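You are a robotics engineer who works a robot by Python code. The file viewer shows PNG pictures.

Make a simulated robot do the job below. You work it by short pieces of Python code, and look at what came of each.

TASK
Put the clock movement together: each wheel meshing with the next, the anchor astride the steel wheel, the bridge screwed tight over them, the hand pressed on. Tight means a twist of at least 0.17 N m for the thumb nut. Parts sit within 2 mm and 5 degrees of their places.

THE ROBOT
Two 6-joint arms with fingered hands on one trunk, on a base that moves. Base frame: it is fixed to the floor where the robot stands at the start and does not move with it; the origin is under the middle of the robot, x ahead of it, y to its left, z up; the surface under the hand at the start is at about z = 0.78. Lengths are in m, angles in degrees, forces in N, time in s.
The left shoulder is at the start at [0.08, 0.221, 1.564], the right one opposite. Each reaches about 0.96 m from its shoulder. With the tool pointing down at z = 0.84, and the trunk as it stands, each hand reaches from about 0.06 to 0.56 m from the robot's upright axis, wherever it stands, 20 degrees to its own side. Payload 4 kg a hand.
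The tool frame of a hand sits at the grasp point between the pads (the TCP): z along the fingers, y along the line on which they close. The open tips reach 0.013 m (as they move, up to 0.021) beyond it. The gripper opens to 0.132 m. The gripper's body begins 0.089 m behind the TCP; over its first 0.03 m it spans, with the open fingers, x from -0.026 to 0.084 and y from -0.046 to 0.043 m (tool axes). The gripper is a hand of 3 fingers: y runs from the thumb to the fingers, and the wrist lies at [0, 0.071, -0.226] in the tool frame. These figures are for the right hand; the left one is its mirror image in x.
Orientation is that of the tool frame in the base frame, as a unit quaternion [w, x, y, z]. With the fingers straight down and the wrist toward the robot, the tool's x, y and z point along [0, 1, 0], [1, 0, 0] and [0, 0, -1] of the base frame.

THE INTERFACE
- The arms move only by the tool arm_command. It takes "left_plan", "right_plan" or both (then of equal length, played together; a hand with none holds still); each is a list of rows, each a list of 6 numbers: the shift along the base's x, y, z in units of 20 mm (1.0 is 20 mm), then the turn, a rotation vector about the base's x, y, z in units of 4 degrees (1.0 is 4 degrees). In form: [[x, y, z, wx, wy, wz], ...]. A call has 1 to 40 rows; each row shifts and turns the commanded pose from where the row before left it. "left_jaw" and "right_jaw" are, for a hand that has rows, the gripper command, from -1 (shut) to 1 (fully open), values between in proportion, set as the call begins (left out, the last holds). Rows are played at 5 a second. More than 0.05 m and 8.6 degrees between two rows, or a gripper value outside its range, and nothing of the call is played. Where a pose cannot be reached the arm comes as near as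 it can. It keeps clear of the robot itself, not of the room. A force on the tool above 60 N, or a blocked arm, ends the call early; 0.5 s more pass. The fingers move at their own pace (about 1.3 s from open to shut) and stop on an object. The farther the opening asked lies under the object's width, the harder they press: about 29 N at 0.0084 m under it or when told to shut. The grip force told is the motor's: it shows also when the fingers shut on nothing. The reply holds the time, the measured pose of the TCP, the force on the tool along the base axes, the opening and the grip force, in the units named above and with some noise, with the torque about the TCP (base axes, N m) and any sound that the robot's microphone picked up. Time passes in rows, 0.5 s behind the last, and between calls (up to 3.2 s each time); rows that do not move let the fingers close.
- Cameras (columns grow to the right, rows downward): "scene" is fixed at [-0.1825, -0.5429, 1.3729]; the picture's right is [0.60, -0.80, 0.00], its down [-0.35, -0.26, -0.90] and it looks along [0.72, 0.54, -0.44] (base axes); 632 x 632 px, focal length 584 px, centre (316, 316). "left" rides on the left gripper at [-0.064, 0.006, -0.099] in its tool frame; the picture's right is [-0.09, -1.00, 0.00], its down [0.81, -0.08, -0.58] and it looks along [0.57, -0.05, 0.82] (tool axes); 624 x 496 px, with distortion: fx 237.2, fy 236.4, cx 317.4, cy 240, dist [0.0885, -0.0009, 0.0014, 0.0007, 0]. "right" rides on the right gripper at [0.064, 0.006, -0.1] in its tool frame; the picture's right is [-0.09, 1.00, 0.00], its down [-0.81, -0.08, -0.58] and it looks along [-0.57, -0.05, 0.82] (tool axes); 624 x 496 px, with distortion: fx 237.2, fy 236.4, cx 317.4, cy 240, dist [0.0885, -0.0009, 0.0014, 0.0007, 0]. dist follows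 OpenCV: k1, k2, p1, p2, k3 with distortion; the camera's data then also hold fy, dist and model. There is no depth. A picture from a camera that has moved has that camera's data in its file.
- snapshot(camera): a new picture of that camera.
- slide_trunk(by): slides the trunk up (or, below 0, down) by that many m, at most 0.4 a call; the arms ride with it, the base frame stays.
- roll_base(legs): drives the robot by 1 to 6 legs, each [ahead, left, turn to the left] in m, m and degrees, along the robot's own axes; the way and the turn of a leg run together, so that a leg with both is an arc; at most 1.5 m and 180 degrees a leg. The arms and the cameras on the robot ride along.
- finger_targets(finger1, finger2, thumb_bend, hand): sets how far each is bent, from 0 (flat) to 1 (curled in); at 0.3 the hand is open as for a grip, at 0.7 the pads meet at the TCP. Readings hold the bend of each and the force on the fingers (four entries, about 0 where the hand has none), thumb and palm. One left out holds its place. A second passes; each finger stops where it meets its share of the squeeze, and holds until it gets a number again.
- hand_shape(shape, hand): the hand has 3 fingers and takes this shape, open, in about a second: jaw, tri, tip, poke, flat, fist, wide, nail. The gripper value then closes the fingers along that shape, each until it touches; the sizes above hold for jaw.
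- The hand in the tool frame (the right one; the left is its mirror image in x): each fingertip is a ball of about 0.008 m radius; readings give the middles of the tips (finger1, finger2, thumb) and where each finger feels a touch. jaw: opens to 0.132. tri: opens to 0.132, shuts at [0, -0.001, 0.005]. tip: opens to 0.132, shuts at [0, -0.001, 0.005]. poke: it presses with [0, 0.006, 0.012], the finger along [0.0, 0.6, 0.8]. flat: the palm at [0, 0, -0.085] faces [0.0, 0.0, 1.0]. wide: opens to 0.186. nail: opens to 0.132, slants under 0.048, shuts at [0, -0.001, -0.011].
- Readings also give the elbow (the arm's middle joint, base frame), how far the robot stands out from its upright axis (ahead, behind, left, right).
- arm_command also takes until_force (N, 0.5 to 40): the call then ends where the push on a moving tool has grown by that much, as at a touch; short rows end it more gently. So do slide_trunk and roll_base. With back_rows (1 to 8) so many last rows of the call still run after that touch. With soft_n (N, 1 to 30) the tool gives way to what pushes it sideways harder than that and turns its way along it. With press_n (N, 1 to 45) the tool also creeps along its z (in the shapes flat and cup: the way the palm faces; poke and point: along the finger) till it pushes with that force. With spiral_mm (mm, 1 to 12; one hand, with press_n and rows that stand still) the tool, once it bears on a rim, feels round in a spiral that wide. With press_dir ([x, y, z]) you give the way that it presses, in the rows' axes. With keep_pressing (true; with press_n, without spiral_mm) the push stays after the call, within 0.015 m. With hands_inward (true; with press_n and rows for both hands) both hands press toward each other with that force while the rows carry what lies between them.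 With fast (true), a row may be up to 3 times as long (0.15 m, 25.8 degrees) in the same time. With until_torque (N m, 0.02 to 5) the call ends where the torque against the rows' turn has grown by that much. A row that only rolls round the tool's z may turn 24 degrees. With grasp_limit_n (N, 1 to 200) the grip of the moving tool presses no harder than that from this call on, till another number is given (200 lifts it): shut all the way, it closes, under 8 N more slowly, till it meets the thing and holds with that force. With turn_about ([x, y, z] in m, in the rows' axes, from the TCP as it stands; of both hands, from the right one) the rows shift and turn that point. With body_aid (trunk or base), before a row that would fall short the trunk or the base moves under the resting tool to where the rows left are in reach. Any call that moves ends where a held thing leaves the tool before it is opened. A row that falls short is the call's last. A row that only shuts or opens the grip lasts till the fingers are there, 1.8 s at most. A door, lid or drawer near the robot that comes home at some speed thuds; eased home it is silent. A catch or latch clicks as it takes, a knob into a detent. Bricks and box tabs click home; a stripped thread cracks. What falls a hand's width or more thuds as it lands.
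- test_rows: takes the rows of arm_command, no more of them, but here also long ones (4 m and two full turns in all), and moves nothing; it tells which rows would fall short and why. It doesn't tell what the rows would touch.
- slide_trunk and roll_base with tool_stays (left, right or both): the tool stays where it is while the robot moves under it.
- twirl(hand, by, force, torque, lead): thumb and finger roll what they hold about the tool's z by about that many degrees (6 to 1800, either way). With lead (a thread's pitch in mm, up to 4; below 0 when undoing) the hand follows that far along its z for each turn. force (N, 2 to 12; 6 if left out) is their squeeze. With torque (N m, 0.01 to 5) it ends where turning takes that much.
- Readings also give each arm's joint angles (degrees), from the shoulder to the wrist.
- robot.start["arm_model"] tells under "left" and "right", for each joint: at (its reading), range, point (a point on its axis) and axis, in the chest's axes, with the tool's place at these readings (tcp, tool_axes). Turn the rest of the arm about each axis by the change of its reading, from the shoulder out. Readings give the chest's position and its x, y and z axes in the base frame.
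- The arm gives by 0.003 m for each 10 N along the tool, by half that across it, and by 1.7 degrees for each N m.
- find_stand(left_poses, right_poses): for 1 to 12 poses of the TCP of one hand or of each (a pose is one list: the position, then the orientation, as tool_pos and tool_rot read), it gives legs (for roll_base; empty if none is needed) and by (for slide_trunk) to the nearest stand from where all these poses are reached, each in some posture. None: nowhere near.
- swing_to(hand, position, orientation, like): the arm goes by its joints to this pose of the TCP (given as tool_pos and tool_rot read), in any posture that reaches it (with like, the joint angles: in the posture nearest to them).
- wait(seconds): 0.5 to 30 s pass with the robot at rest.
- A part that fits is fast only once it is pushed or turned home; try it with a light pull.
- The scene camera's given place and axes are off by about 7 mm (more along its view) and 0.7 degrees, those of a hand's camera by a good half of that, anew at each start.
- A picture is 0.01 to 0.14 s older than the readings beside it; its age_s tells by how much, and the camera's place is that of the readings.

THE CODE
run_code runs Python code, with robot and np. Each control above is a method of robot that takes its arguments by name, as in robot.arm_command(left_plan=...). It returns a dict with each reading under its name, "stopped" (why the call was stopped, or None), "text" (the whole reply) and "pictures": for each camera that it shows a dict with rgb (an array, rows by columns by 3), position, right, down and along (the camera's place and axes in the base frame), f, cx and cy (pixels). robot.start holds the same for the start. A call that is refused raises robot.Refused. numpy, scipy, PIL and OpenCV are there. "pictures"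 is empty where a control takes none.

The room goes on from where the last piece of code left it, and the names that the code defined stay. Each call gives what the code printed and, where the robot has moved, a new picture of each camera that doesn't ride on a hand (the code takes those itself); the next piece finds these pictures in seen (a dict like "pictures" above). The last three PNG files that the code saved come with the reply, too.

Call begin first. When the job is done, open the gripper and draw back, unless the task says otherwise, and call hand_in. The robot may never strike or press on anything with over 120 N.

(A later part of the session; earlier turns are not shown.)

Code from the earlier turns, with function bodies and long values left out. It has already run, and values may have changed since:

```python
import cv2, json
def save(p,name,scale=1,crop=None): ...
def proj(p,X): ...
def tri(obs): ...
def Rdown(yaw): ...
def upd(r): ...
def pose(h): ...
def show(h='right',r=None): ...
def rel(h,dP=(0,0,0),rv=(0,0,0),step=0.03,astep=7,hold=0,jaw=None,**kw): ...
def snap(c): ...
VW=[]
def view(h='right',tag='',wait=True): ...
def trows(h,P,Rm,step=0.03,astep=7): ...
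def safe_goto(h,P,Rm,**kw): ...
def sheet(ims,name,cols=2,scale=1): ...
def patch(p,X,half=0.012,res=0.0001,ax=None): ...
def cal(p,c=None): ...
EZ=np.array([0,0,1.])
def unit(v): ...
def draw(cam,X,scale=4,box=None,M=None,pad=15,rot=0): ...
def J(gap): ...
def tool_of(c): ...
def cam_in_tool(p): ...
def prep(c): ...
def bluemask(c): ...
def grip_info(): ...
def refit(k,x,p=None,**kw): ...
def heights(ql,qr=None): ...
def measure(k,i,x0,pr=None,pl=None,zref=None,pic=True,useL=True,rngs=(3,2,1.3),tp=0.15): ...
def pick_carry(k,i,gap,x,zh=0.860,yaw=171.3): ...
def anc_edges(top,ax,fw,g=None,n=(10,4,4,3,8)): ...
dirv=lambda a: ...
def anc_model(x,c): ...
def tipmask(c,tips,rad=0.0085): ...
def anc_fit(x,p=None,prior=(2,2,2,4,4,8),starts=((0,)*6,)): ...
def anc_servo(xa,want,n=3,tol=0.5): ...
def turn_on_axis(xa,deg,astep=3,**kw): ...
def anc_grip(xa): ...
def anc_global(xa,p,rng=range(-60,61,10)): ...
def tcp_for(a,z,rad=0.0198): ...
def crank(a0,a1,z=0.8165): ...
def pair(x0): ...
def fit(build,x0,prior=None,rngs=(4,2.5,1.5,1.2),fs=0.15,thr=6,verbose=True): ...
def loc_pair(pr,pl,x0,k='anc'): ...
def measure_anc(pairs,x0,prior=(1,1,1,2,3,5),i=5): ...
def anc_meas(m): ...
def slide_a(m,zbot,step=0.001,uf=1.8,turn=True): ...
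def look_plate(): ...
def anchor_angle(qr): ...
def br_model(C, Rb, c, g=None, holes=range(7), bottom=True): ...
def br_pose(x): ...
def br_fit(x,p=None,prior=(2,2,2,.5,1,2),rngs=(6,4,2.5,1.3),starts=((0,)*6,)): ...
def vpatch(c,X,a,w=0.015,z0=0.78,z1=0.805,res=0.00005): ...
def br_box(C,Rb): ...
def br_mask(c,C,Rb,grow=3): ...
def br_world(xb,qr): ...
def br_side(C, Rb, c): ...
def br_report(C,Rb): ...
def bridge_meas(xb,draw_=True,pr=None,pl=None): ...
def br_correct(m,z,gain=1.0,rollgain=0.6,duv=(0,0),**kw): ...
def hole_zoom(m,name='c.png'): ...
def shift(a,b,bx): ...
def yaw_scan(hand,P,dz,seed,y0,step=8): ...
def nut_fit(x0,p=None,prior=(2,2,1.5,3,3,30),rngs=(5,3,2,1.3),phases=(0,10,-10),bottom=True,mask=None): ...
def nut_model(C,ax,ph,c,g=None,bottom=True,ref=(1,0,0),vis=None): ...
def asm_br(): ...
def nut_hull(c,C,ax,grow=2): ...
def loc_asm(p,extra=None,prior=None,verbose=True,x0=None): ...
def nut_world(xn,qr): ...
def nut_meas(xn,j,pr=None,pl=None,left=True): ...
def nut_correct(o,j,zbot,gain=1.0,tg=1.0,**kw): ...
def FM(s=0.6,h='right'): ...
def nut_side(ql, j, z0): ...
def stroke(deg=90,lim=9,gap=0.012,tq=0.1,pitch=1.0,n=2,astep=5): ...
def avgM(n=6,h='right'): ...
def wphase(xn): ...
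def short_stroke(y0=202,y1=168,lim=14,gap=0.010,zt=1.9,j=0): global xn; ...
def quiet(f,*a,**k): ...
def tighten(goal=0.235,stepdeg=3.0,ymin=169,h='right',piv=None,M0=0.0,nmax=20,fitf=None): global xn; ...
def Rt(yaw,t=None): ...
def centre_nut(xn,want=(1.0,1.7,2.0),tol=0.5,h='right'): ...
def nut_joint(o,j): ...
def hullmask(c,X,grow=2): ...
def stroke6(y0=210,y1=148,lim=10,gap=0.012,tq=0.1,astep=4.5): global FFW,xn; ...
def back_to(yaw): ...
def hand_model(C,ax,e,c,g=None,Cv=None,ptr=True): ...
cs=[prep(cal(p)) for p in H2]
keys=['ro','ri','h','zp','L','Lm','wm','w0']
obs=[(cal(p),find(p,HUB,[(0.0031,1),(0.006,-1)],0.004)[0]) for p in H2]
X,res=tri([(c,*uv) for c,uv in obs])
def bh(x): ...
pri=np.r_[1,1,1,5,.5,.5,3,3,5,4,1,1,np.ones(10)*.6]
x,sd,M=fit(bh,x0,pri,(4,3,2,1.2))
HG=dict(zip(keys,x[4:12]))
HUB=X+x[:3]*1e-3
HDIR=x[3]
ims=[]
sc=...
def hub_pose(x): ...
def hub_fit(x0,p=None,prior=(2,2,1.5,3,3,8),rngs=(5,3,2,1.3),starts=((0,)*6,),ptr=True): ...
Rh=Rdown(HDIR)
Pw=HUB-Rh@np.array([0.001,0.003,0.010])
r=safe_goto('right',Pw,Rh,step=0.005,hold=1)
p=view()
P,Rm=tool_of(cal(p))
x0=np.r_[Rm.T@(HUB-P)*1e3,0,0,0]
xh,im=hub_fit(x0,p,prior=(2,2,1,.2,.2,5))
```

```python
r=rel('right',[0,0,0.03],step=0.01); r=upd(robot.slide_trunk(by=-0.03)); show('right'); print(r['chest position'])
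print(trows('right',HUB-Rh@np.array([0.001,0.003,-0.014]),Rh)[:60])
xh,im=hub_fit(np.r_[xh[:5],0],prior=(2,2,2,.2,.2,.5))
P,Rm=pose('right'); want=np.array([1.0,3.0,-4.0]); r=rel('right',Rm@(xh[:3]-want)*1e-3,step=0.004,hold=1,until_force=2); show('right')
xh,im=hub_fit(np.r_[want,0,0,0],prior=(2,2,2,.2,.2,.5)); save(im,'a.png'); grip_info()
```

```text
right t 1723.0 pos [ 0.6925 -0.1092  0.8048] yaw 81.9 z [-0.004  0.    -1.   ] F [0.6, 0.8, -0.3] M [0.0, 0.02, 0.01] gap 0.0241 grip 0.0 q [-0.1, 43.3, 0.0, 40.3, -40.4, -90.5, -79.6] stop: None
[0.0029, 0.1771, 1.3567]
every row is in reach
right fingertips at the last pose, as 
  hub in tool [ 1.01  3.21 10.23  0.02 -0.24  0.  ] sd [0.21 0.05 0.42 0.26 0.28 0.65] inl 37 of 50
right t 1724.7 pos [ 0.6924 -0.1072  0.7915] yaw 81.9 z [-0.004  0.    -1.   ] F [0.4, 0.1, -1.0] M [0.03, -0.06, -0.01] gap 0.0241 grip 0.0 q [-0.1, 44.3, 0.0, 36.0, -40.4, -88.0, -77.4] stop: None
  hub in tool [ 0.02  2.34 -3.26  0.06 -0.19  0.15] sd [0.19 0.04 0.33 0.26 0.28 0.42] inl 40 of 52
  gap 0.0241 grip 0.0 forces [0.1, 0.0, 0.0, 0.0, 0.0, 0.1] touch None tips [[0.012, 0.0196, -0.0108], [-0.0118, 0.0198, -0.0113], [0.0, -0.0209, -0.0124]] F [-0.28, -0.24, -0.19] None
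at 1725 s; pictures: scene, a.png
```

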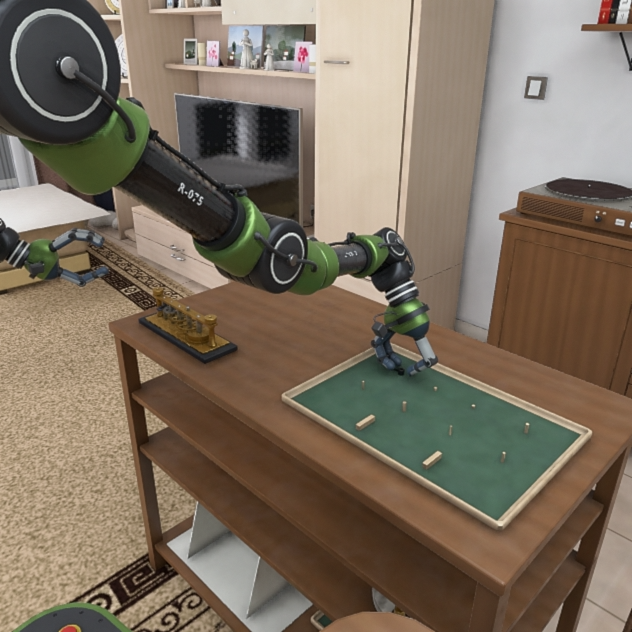

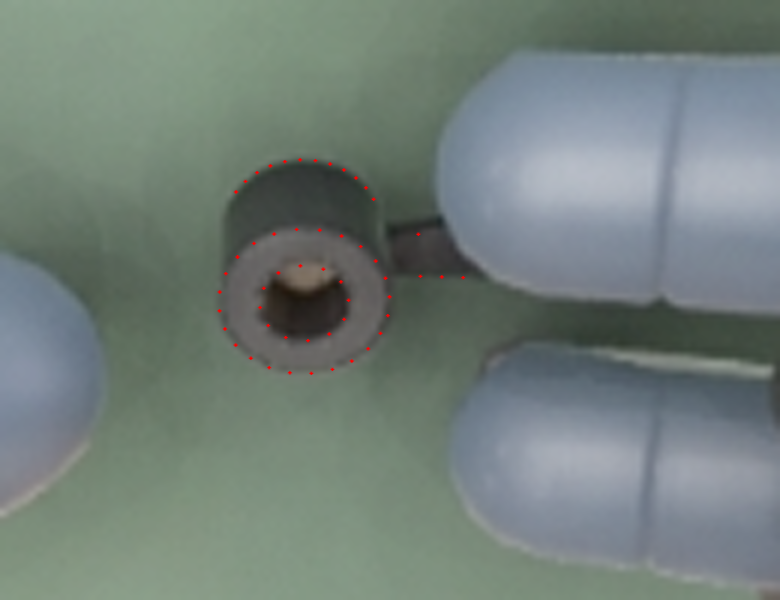

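```python
P,Rm=pose('right'); r=rel('right',Rm@(np.r_[xh[:2]-[0.8,3.0],0])*1e-3+[0,0,-0.003],step=0.002,hold=1,until_force=2)
r=rel('right',[0,0,-0.010],step=0.001,until_force=2); show('right'); grip_info()
xh,im=hub_fit(np.array([0.8,3,-11,0,0,0]),prior=(2,2,2,.2,.2,.5),starts=((0,)*6,(0,0,2,0,0,0),(0,0,-2,0,0,0))); save(im,'a.png'); grip_info()
```

```text
right t 1727.9 pos [ 0.6938 -0.109   0.7851] yaw 81.9 z [-0.004 -0.002 -1.   ] F [-0.1, 0.3, 1.1] M [0.02, -0.01, 0.02] gap 0.0241 grip 0.1 q [0.0, 45.7, 0.0, 32.3, -40.5, -86.1, -76.0] stop: stopped in row 7 (right hand): the force on the tool changed by as much as was asked; the commanded pose now lies on the row's line, as far along as the tool got
  gap 0.0241 grip 0.1 forces [0.0, 0.1, 0.0, 0.0, 0.9, 0.0] touch [None, None, [-0.0017, -0.02, -0.0008]] tips [[0.012, 0.0196, -0.0108], [-0.0118, 0.0198, -0.0113], [0.0, -0.0209, -0.0124]] F None stopped in row 7 (right hand): the force on the tool changed by as much as was asked; the commanded pose now lies on the row's line, as far along as the tool got
  hub in tool [ 1.33  3.63 -9.88  0.02 -0.17  0.49] sd [0.17 0.04 0.27 0.25 0.27 0.33] inl 41 of 54
  gap 0.0237 grip 0.1 forces [0.1, 0.1, 0.1, 0.0, 1.7, 0.1] touch [None, None, [-0.0013, -0.019, -0.0012]] tips [[0.012, 0.0196, -0.0108], [-0.0118, 0.0198, -0.0113], [0.0, -0.0209, -0.0124]] F [-0.07, -0.02, 1.25] None
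at 1728 s; pictures: scene, a.png
```

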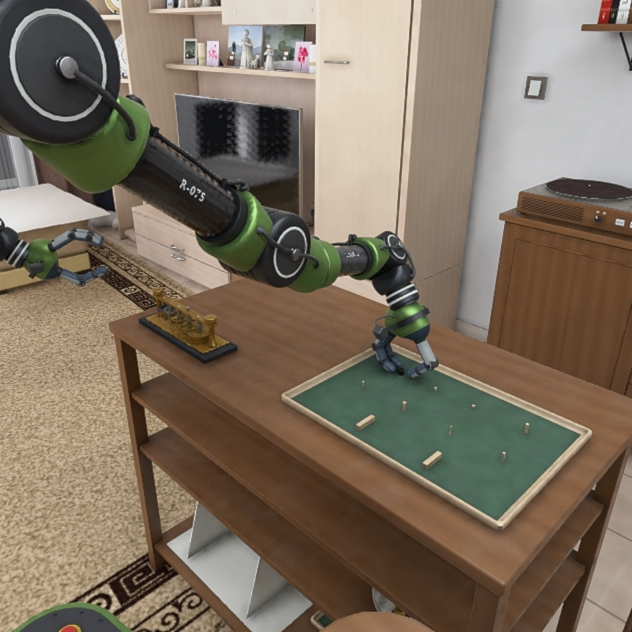

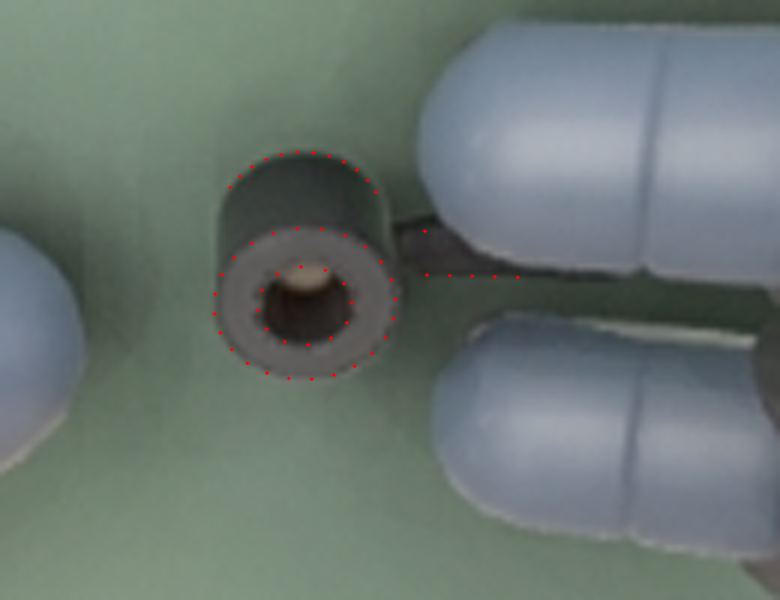

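```python
r=rel('right',[0,0,0.0015],step=0.001,hold=1)
r=rel('right',hold=4,jaw=J(0.014),grasp_limit_n=5); grip_info()
P,Rm=pose('right'); v=Rm[:,0]*2.0
r=rel('right',Rm@np.array([0.0003,0.0006,0]),v,astep=1,turn_about=(Rm@np.array([0,0.003,-0.005])).tolist(),hold=1); show('right')
r=rel('right',hold=6,press_n=2.5); show('right'); grip_info(); print(r['text'][:300])
xh,im=hub_fit(xh,prior=(2,2,2,.2,2,.5)); save(im,'a.png'); grip_info()
```

```text
gap 0.0142 grip 0.1 forces [0.1, 0.0, 0.1, 0.1, 0.1, 0.0] touch None tips [[0.0118, 0.0146, -0.0107], [-0.0116, 0.015, -0.0114], [-0.0002, -0.0162, -0.0121]] F [0.05, 0.0, 0.17] None
right t 1731.7 pos [ 0.6933 -0.1067  0.7838] yaw 81.7 z [-0.004 -0.03  -1.   ] F [0.3, 0.0, 0.6] M [-0.01, 0.01, 0.01] gap 0.0142 grip 0.1 q [-0.7, 45.9, 0.0, 31.7, -42.1, -86.6, -74.9] stop: None
right t 1733.3 pos [ 0.6928 -0.1085  0.7822] yaw 81.7 z [-0.002 -0.032 -0.999] F [0.3, 0.2, 2.7] M [0.0, -0.01, -0.02] gap 0.0143 grip 0.0 q [-0.7, 46.3, 0.0, 30.6, -42.2, -86.0, -74.4] stop: None
  gap 0.0143 grip 0.0 forces [0.0, 0.1, 0.0, 0.0, 2.4, 0.0] touch [None, None, [-0.0001, -0.0141, -0.0017]] tips [[0.0118, 0.0146, -0.0107], [-0.0116, 0.015, -0.0114], [-0.0002, -0.0162, -0.0121]] F [-0.29, 0.08, 1.34] None
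time: 1733.3
left_tool_pos: [0.5051, 0.5586, 0.9336]
left_tool_rot: [0.647, 0.643, 0.289, 0.292]
left_wrist_force: [0.6, 0.4, 0.0]
left_mean force: [-0.08, -0.03, -0.03]
left_moment: [-0.01, 0.02, -0.04]
left_finger_gap: 0.0505
left_grasp_force: 0.0
left_shape: jaw
left_bend: [0.55, 0.55, 0.55]
left
  hub in tool [  1.     2.86 -10.7    0.14  -1.93   0.16] sd [0.22 0.04 0.35 0.25 0.64 0.45] inl 30 of 45
  gap 0.0142 grip 0.1 forces [0.1, 0.1, 0.1, 0.0, 2.3, 0.1] touch [None, None, [0.0001, -0.0146, -0.002]] tips [[0.0118, 0.0146, -0.0107], [-0.0116, 0.015, -0.0114], [-0.0002, -0.0162, -0.0121]] F [-0.63, -0.25, 2.4] None
at 1734 s; pictures: scene, a.png
```

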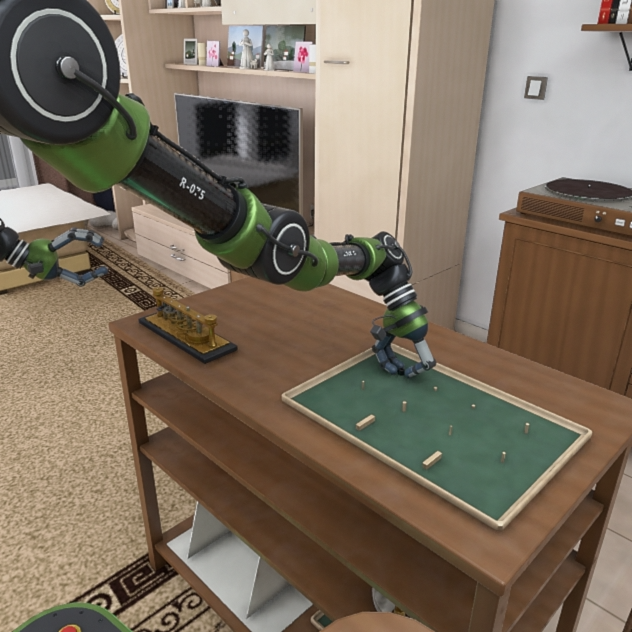

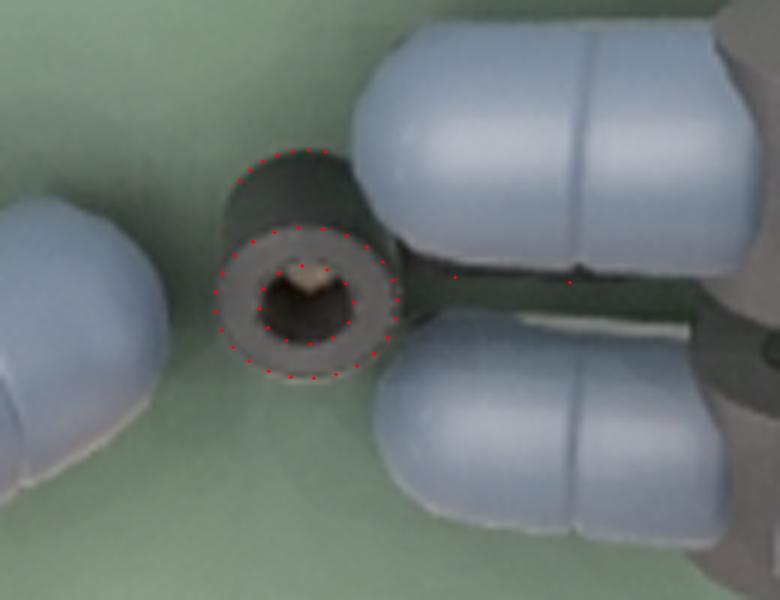

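```python
P,Rm=pose('right'); r=rel('right',[0,0,0.0008],Rm[:,0]*3.0,astep=1,turn_about=(Rm@np.array([0,-0.0143,-0.0018])).tolist(),hold=1,until_force=3); show('right'); grip_info()
r=rel('right',hold=5,press_n=3); show('right'); grip_info()
xh,im=hub_fit(np.r_[xh[:4],-5,0],prior=(2,2,2,.2,2,.5)); save(im,'a.png'); grip_info()
```

```text
right t 1734.9 pos [ 0.6928 -0.1081  0.7824] yaw 82.2 z [-0.008 -0.086 -0.996] F [0.6, -0.7, 2.6] M [-0.01, -0.03, -0.02] gap 0.0136 grip 0.0 q [-1.8, 47.4, 0.0, 27.7, -45.2, -86.0, -72.4] stop: None
  gap 0.0136 grip 0.0 forces [0.6, 0.9, 0.0, 0.0, 0.8, 0.0] touch [[0.0121, 0.0153, -0.0035], [-0.0101, 0.0152, -0.0031], [0.0024, -0.0152, -0.001]] tips [[0.0121, 0.0146, -0.0111], [-0.0116, 0.015, -0.0114], [0.0003, -0.0171, -0.0117]] F None None
right t 1736.4 pos [ 0.6925 -0.1081  0.7826] yaw 82.2 z [-0.008 -0.086 -0.996] F [-0.4, -0.1, 5.1] M [0.08, 0.0, -0.03] gap 0.015 grip 0.0 q [-1.8, 47.5, 0.0, 27.3, -45.2, -85.8, -72.3] stop: None
  gap 0.015 grip 0.0 forces [2.7, 2.2, 0.0, 0.0, 0.0, 0.0] touch [[0.0116, 0.0149, -0.0028], [-0.0109, 0.0154, -0.0028], None] tips [[0.0123, 0.0155, -0.0112], [-0.0116, 0.015, -0.0114], [0.0005, -0.017, -0.0123]] F [0.65, -0.28, 3.34] None
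  hub in tool [  0.52   2.1  -10.69   0.2   -4.21   0.99] sd [0.2  0.04 0.31 0.25 0.67 0.49] inl 34 of 48
  gap 0.0148 grip 0.0 forces [2.8, 2.0, 0.0, 0.1, 0.0, 0.0] touch [[0.0117, 0.0148, -0.0029], [-0.011, 0.0144, -0.0025], None] tips [[0.0123, 0.0155, -0.0112], [-0.0116, 0.015, -0.0114], [0.0005, -0.017, -0.0123]] F [0.0, -0.27, 4.46] None
at 1737 s; pictures: scene, a.png
```

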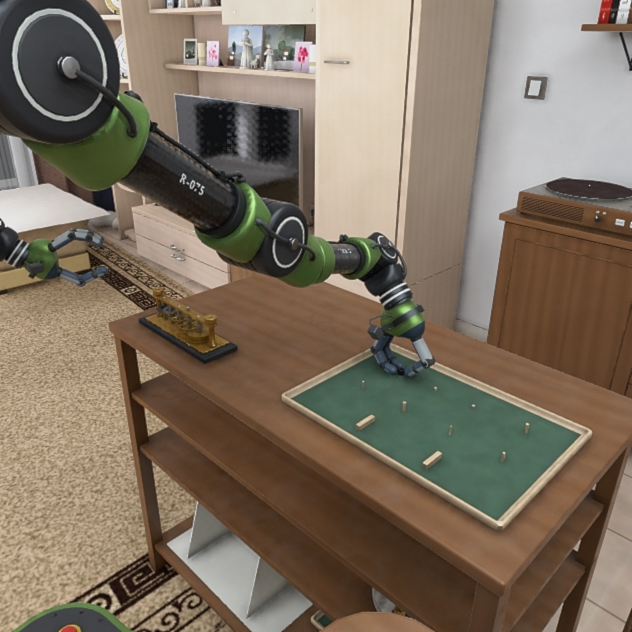

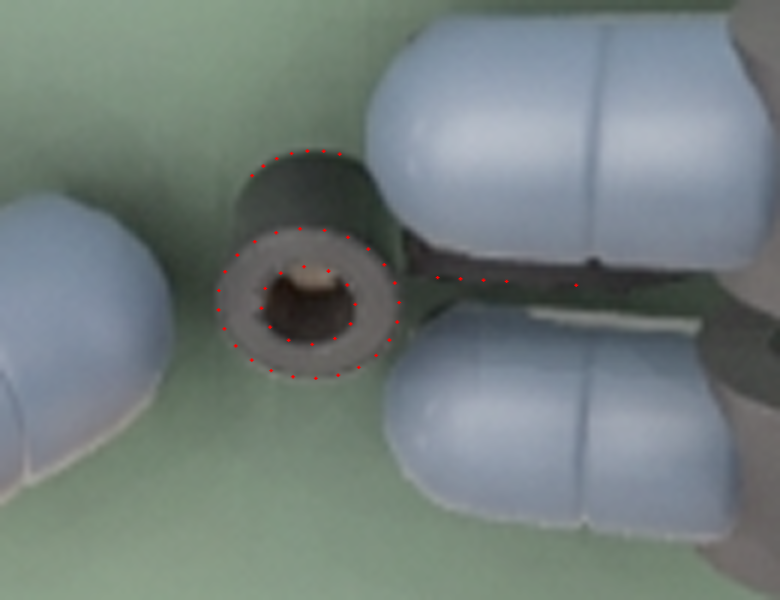

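```python
P,Rm=pose('right'); r=rel('right',Rm@np.array([-0.0003,-0.0004,0])+[0,0,0.0012],-Rm[:,0]*1.4,astep=0.7,turn_about=(Rm@np.array([0,0.015,-0.0028])).tolist(),hold=1); show('right')
r=rel('right',hold=4,jaw=J(0.009),grasp_limit_n=6); grip_info()
r=rel('right',hold=5,press_n=2); show('right'); grip_info()
xh,im=hub_fit(np.r_[xh[:4],-3.5,0],prior=(2,2,1,.2,2,.5)); save(im,'a.png'); grip_info()
```

```text
right t 1738.2 pos [ 0.6929 -0.1083  0.7826] yaw 82.1 z [-0.007 -0.066 -0.998] F [-0.6, -0.8, 1.9] M [0.04, 0.02, 0.0] gap 0.0152 grip 0.2 q [-1.4, 46.6, 0.0, 29.5, -44.0, -86.1, -73.4] stop: None
  gap 0.0087 grip 0.1 forces [0.5, 0.2, 0.1, 0.0, 0.0, 0.1] touch [[0.0108, 0.0123, -0.0037], [-0.0113, 0.0137, -0.0043], None] tips [[0.0116, 0.0117, -0.0108], [-0.0118, 0.0121, -0.011], [-0.0001, -0.0136, -0.0122]] F [-0.1, -0.02, 1.11] stopped in row 4 (right hand): the held thing left the tool; the commanded pose is now the measured one
right t 1741.2 pos [ 0.6932 -0.1083  0.7821] yaw 82.1 z [-0.007 -0.066 -0.998] F [-0.7, -1.2, 2.0] M [0.03, 0.02, -0.03] gap 0.0092 grip 0.1 q [-1.3, 46.9, 0.0, 28.9, -44.0, -85.9, -73.2] stop: None
  gap 0.0092 grip 0.1 forces [1.5, 0.2, 0.0, 0.0, 0.4, 0.1] touch [[0.0116, 0.0129, -0.0028], None, [0.0032, -0.0109, -0.0025]] tips [[0.0116, 0.0117, -0.0108], [-0.0118, 0.0121, -0.011], [-0.0001, -0.0136, -0.0122]] F [-0.27, -0.31, 1.94] None
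  hub in tool [  0.02   2.66 -10.27   0.19  -2.88   0.52] sd [0.25 0.05 0.39 0.27 0.66 0.55] inl 25 of 42
  gap 0.0092 grip 0.0 forces [1.5, 0.3, 0.0, 0.0, 0.4, 0.1] touch [[0.0125, 0.0136, -0.0025], None, [0.0026, -0.0107, -0.002]] tips [[0.0116, 0.0117, -0.0108], [-0.0118, 0.0121, -0.011], [-0.0001, -0.0136, -0.0122]] F [0.09, -0.62, 2.6] None
at 1742 s; pictures: scene, a.png
```

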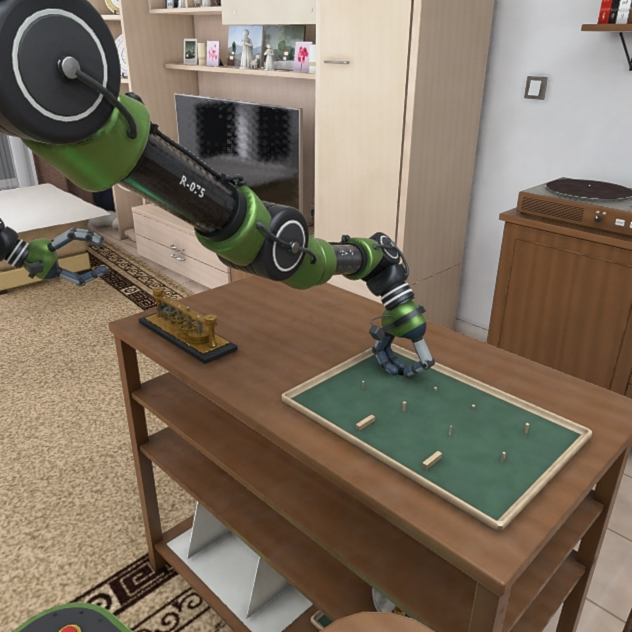

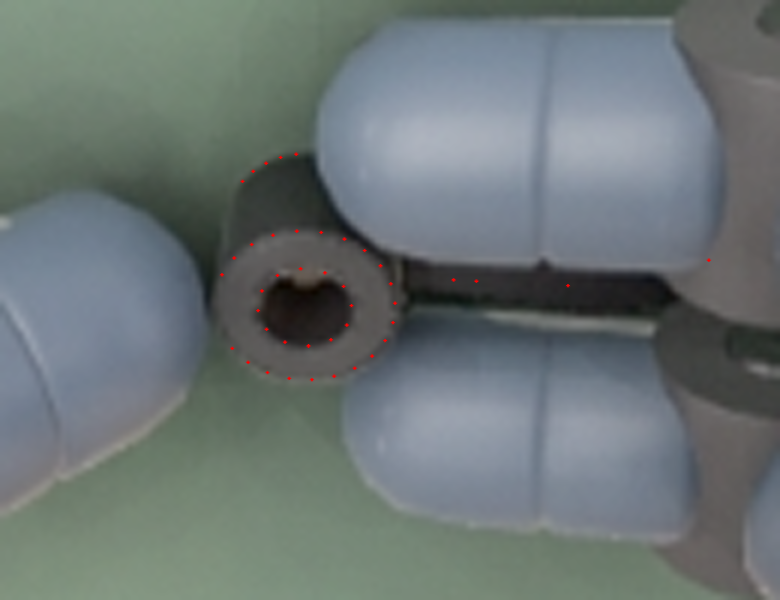

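```python
r=rel('right',hold=6,jaw=J(0.004),grasp_limit_n=6,press_n=2); show('right'); grip_info()
xh,im=hub_fit(xh,prior=(2,2,1,3,3,5)); grip_info()
r=rel('right',[0,0,0.0025],step=0.001,hold=2); show('right'); grip_info()
xh2,im2=hub_fit(xh,prior=(2,2,2,3,3,5)); sheet([im,im2],'a.png'); grip_info()
```

```text
right t 1743.7 pos [ 0.6921 -0.1081  0.7825] yaw 82.1 z [-0.007 -0.066 -0.998] F [-1.2, -0.1, 2.7] M [0.0, 0.0, 0.01] gap 0.0052 grip 4.3 q [-1.3, 47.0, 0.0, 28.5, -44.0, -85.7, -73.0] stop: None
  gap 0.0052 grip 4.3 forces [4.0, 0.6, 0.1, 0.1, 3.2, 0.1] touch [[0.008, 0.0086, -0.0073], [-0.0047, 0.0069, -0.0123], [0.0017, -0.0036, -0.012]] tips [[0.0122, 0.0098, -0.012], [-0.0124, 0.0092, -0.0127], [-0.0006, -0.0106, -0.0132]] F [-0.64, -0.28, 1.64] None
  hub in tool [  0.49   3.45 -12.22   0.33   0.19  -2.76] sd [0.46 0.05 0.66 0.91 1.41 0.82] inl 18 of 23
  gap 0.0047 grip 2.6 forces [3.4, 0.7, 0.0, 0.0, 4.0, 0.0] touch [[0.0078, 0.007, -0.0082], [-0.0053, 0.0066, -0.012], [0.0019, -0.0041, -0.0105]] tips [[0.0122, 0.01, -0.0109], [-0.0124, 0.0092, -0.0127], [-0.0006, -0.0106, -0.0132]] F [-1.2, -0.29, 2.92] None
right t 1745.4 pos [ 0.6932 -0.1077  0.7829] yaw 82.1 z [-0.007 -0.066 -0.998] F [0.5, -0.6, 0.1] M [-0.02, -0.01, 0.0] gap 0.005 grip 2.8 q [-1.4, 46.6, 0.0, 29.5, -44.0, -86.1, -73.4] stop: None
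  gap 0.005 grip 2.8 forces [0.9, 0.5, 0.0, 0.1, 1.1, 0.1] touch [[0.0051, 0.0065, -0.0113], [-0.0047, 0.0064, -0.0106], [0.0008, -0.0031, -0.0118]] tips [[0.0122, 0.01, -0.0109], [-0.0123, 0.0099, -0.0115], [-0.0002, -0.0105, -0.0125]] F [0.04, 0.02, 0.42] None
  hub in tool [  0.67   3.68 -12.08   0.96   1.89  -2.76] sd [0.38 0.06 0.57 0.89 1.24 8.33] inl 18 of 24
  gap 0.0051 grip 3.4 forces [1.1, 0.6, 0.0, 0.0, 1.4, 0.0] touch [[0.0062, 0.0067, -0.0115], [-0.0048, 0.0077, -0.012], [0.0011, -0.0027, -0.0121]] tips [[0.0122, 0.01, -0.0109], [-0.0128, 0.0102, -0.0128], [0.0005, -0.0118, -0.0138]] F [-0.45, -0.1, -0.19] None
at 1746 s; pictures: scene, a.png
```

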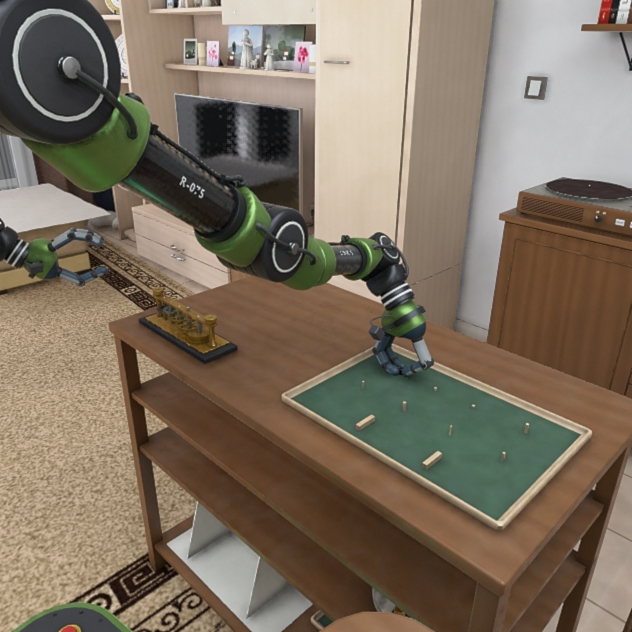

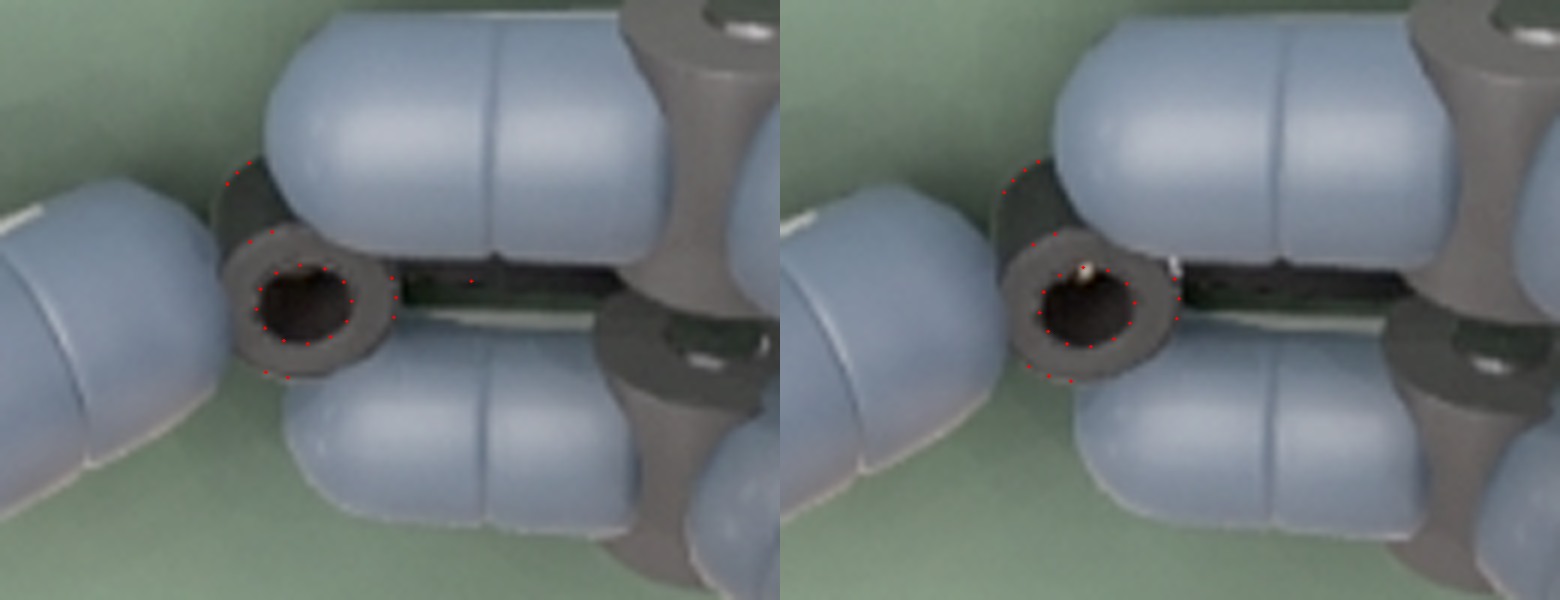

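```python
r=rel('right',[0,0,0.009],step=0.0015,hold=2); show('right'); grip_info()
xh,im=hub_fit(xh2,prior=(2,2,2,3,3,5)); grip_info()
r=upd(robot.wait(seconds=3)); xh,im2=hub_fit(xh,prior=(2,2,2,3,3,5)); grip_info(); sheet([im,im2],'a.png'); save(VW[-1],'b.png',1.5)
```

```text
right t 1747.8 pos [ 0.6935 -0.1077  0.7927] yaw 82.1 z [-0.007 -0.066 -0.998] F [-0.1, 0.1, -0.6] M [-0.02, 0.0, 0.0] gap 0.0053 grip 3.5 q [-1.4, 45.0, 0.0, 34.3, -43.9, -88.4, -75.7] stop: None
  gap 0.0053 grip 3.5 forces [1.3, 0.7, 0.0, 0.0, 1.8, 0.0] touch [[0.0054, 0.007, -0.0118], [-0.0043, 0.008, -0.0111], [0.0014, -0.0017, -0.0113]] tips [[0.0122, 0.01, -0.0109], [-0.0128, 0.0102, -0.0128], [0.0005, -0.0109, -0.0133]] F [-0.05, 0.07, 0.01] None
  hub in tool [ -0.7    3.88 -10.27   0.36   1.82  -5.77] sd [0.35 0.05 0.5  0.81 0.78 0.48] inl 27 of 34
  gap 0.0045 grip 2.7 forces [1.5, 0.8, 0.1, 0.0, 1.7, 0.0] touch [[0.0059, 0.0071, -0.0106], [-0.0049, 0.008, -0.0112], [0.0006, -0.003, -0.0122]] tips [[0.0122, 0.01, -0.0109], [-0.0121, 0.0089, -0.0111], [0.0005, -0.0109, -0.0133]] F [-0.12, 0.16, -0.1] None
  hub in tool [ -0.19   3.47 -10.43   2.11   0.07 -10.52] sd [0.32 0.05 0.48 0.75 0.82 0.52] inl 22 of 34
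  gap 0.0044 grip 1.4 forces [1.2, 0.5, 0.1, 0.1, 0.9, 0.1] touch [[0.005, 0.0068, -0.0115], [-0.0058, 0.0081, -0.0113], [0.0006, -0.003, -0.0122]] tips [[0.0122, 0.01, -0.0109], [-0.0121, 0.0101, -0.0103], [0.0006, -0.0112, -0.0119]] F [-0.04, -0.07, 0.18] None
at 1752 s; pictures: scene, a.png, b.png
```

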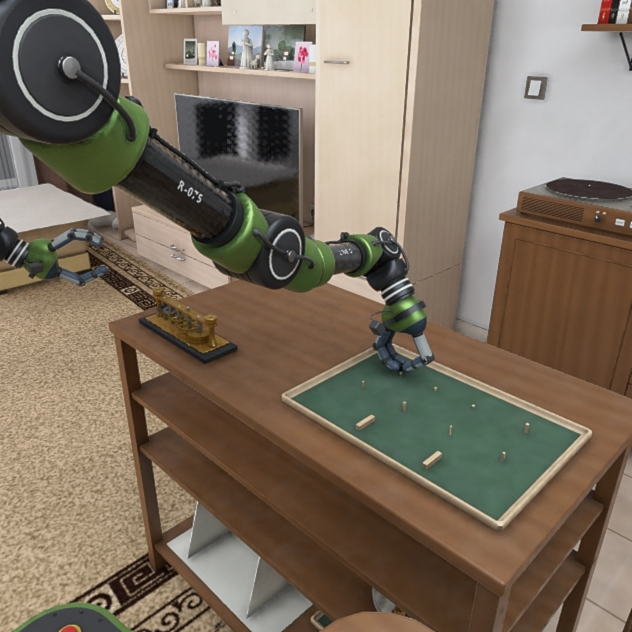

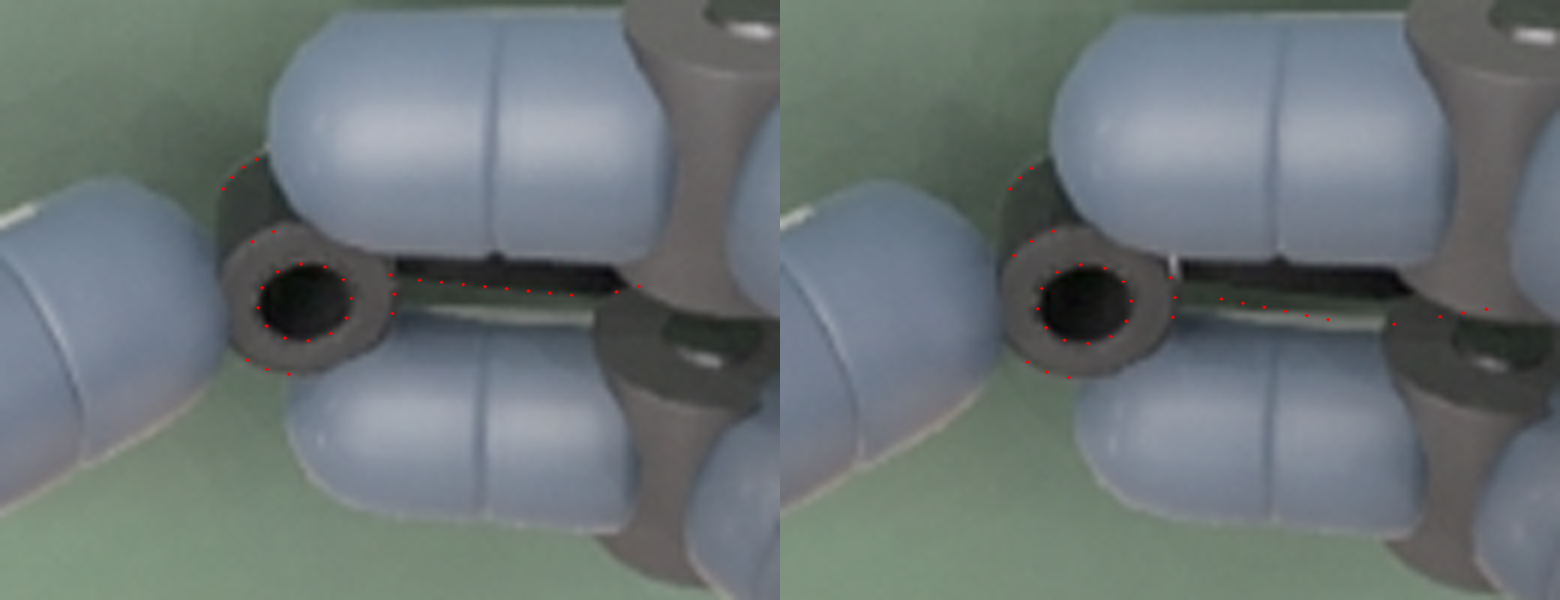

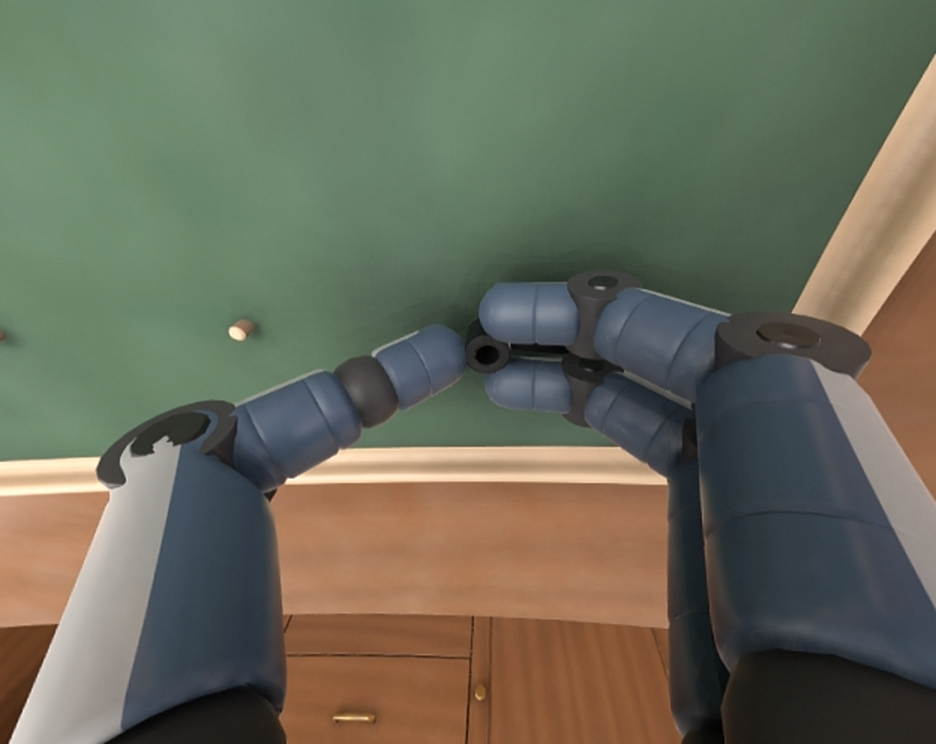

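```python
r=rel('right',[0,0,0.015],step=0.003); grip_info()
BLK=np.array([0.508,-0.139,0.794]); Rh=Rdown(81.5)
print(trows('right',[0.51,-0.12,0.8075],Rh)[:80])
r=safe_goto('right',[0.54,-0.115,0.8085],Rh,step=0.008,astep=1); show('right'); grip_info()
p=view(); xh,im=hub_fit(np.array([0,3.6,-11,0,0,-5.]),p,prior=(2,2,2,3,3,2)); 
c=cal(p); im2=patch(c,BLK,0.03,0.0001); im2[300,::4]=(255,0,0); im2[::4,300]=(255,0,0)
sheet([im,im2],'a.png'); save(p,'b.png',1.5)
```

```text
gap 0.0044 grip 1.9 forces [1.1, 0.6, 0.0, 0.0, 0.9, 0.1] touch [[0.0047, 0.0065, -0.0109], [-0.0048, 0.008, -0.0112], [0.0014, -0.0023, -0.0122]] tips [[0.0122, 0.01, -0.0109], [-0.0121, 0.0101, -0.0103], [0.0006, -0.0112, -0.0119]] F None None
every row is in reach
right fingertips at the last pose, as now bent (base frame
right t 1757.8 pos [ 0.5401 -0.115   0.8106] yaw 81.4 z [-0.    -0.002 -1.   ] F [0.2, -0.6, -0.7] M [-0.02, 0.01, 0.01] gap 0.0044 grip 1.2 q [0.7, 13.9, 0.0, 88.7, -42.1, -104.5, -92.3] stop: None
  gap 0.0044 grip 1.2 forces [0.9, 0.7, 0.0, 0.0, 0.9, 0.0] touch [[0.0051, 0.0073, -0.0118], [-0.0052, 0.0081, -0.0102], [0.0006, -0.0028, -0.0119]] tips [[0.0122, 0.01, -0.0109], [-0.0121, 0.0101, -0.0103], [0.0006, -0.0112, -0.0119]] F None None
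  hub in tool [  0.23   3.55 -11.21   0.64   0.57  -4.88] sd [0.31 0.05 0.47 0.63 0.77 0.45] inl 29 of 34
at 1758 s; pictures: scene, a.png, b.png
```

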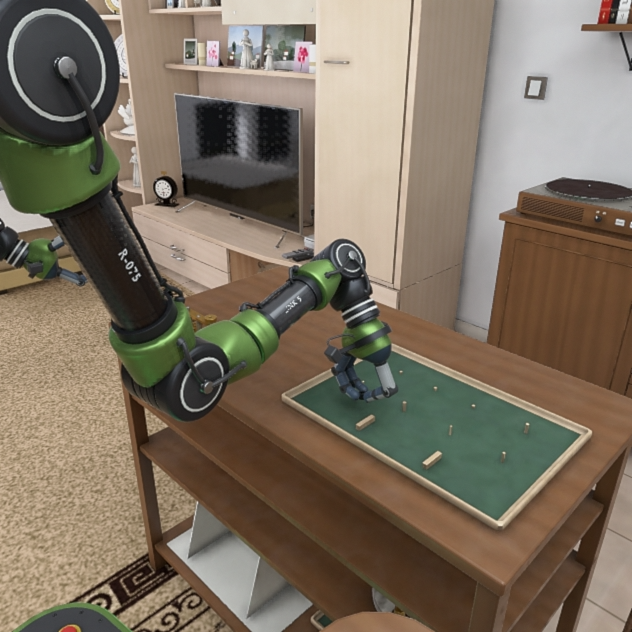

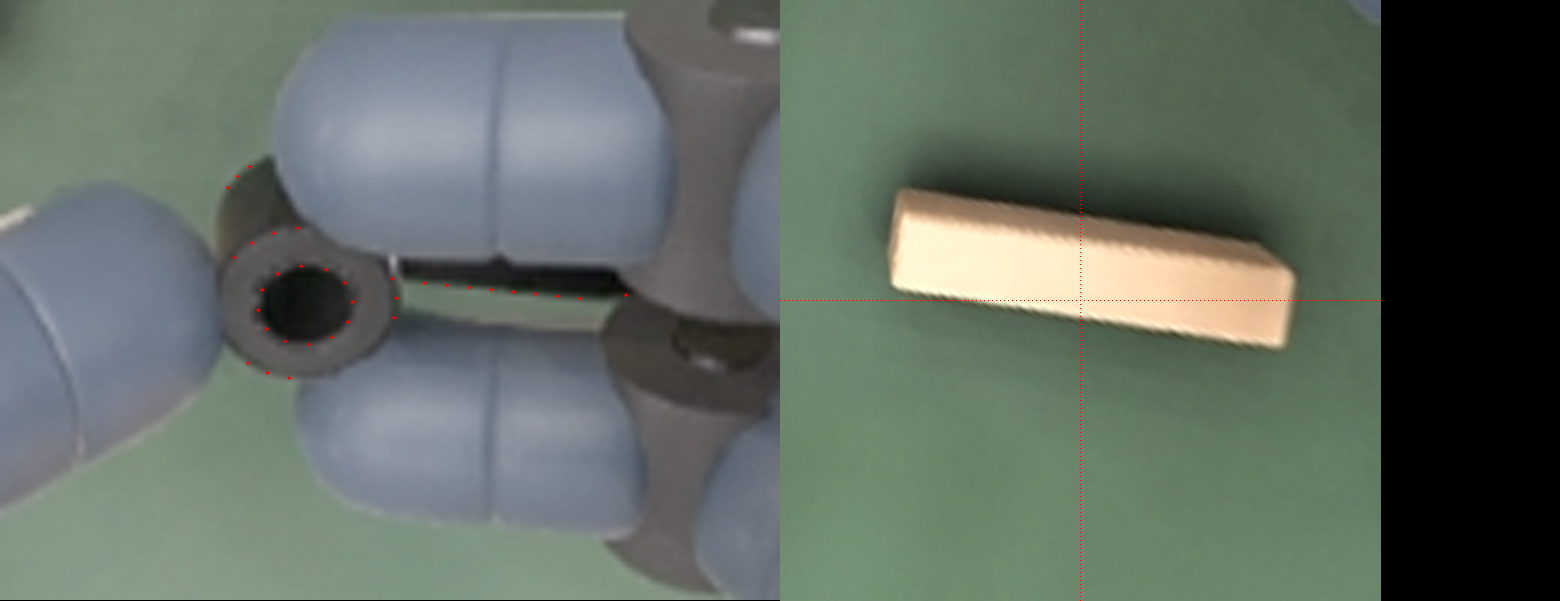

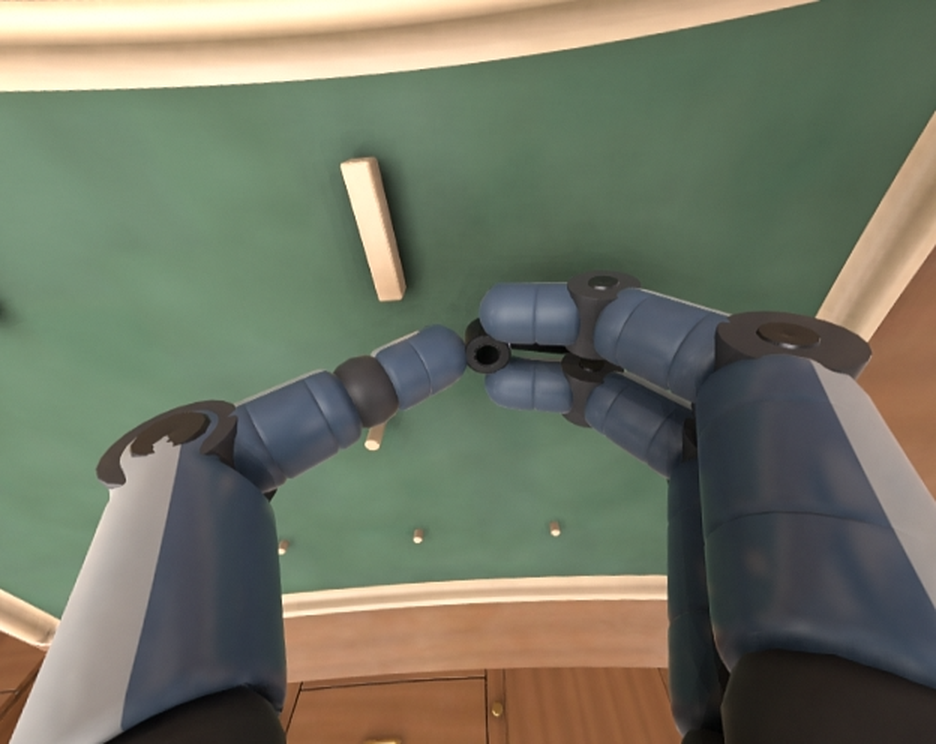

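```python
BLK=np.array([0.5093,-0.137,0.794]); BE=BLK-dirv(-8.5)*0.0155
Rh=Rdown(135); Pw=BE+[0,0,0.010]-Rh@np.array([0.0007,0.0036,-0.002])
r=safe_goto('right',Pw+[0,0,0.005],Rh,step=0.005,astep=3); show('right'); grip_info()
p=view(); xh,im=hub_fit(xh,p,prior=(2,2,2,3,3,2))
c=cal(p); P,Rm=tool_of(c); im2=patch(c,BLK,0.03,0.0001); im2[300,::4]=(255,0,0); im2[::4,300]=(255,0,0)
def mark(im,X,C,res=0.0001,col=(0,0,255),r=63):
    n=im.shape[0]//2; cv2.circle(im,(int(n+(X[0]-C[0])/res),int(n-(X[1]-C[1])/res)),r,col,1)
hb=P+Rm@(xh[:3]*1e-3); mark(im2,hb,BLK); print(hb,BE)
sheet([im,im2],'a.png'); save(p,'b.png',1.5)
```

```text
right t 1763.3 pos [ 0.4958 -0.136   0.8056] yaw 134.9 z [ 0.     0.004 -1.   ] F [0.7, 0.4, -0.8] M [0.04, 0.03, 0.02] gap 0.0044 grip 1.6 q [7.4, -1.3, 0.0, 106.8, -24.9, -73.3, -142.1] stop: None
  gap 0.0044 grip 1.6 forces [1.0, 0.6, 0.0, 0.1, 0.9, 0.0] touch [[0.0052, 0.0076, -0.0112], [-0.005, 0.0084, -0.0107], [0.001, -0.0022, -0.0121]] tips [[0.0122, 0.01, -0.0109], [-0.0121, 0.0101, -0.0103], [0.0006, -0.0112, -0.0119]] F None None
  hub in tool [  0.47   3.63 -11.54   0.37   0.6   -5.34] sd [0.3  0.05 0.46 0.68 0.8  0.47] inl 26 of 33
[ 0.4938 -0.1334  0.8175] [ 0.494  -0.1347  0.794 ]
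at 1764 s; pictures: scene, a.png, b.png
```

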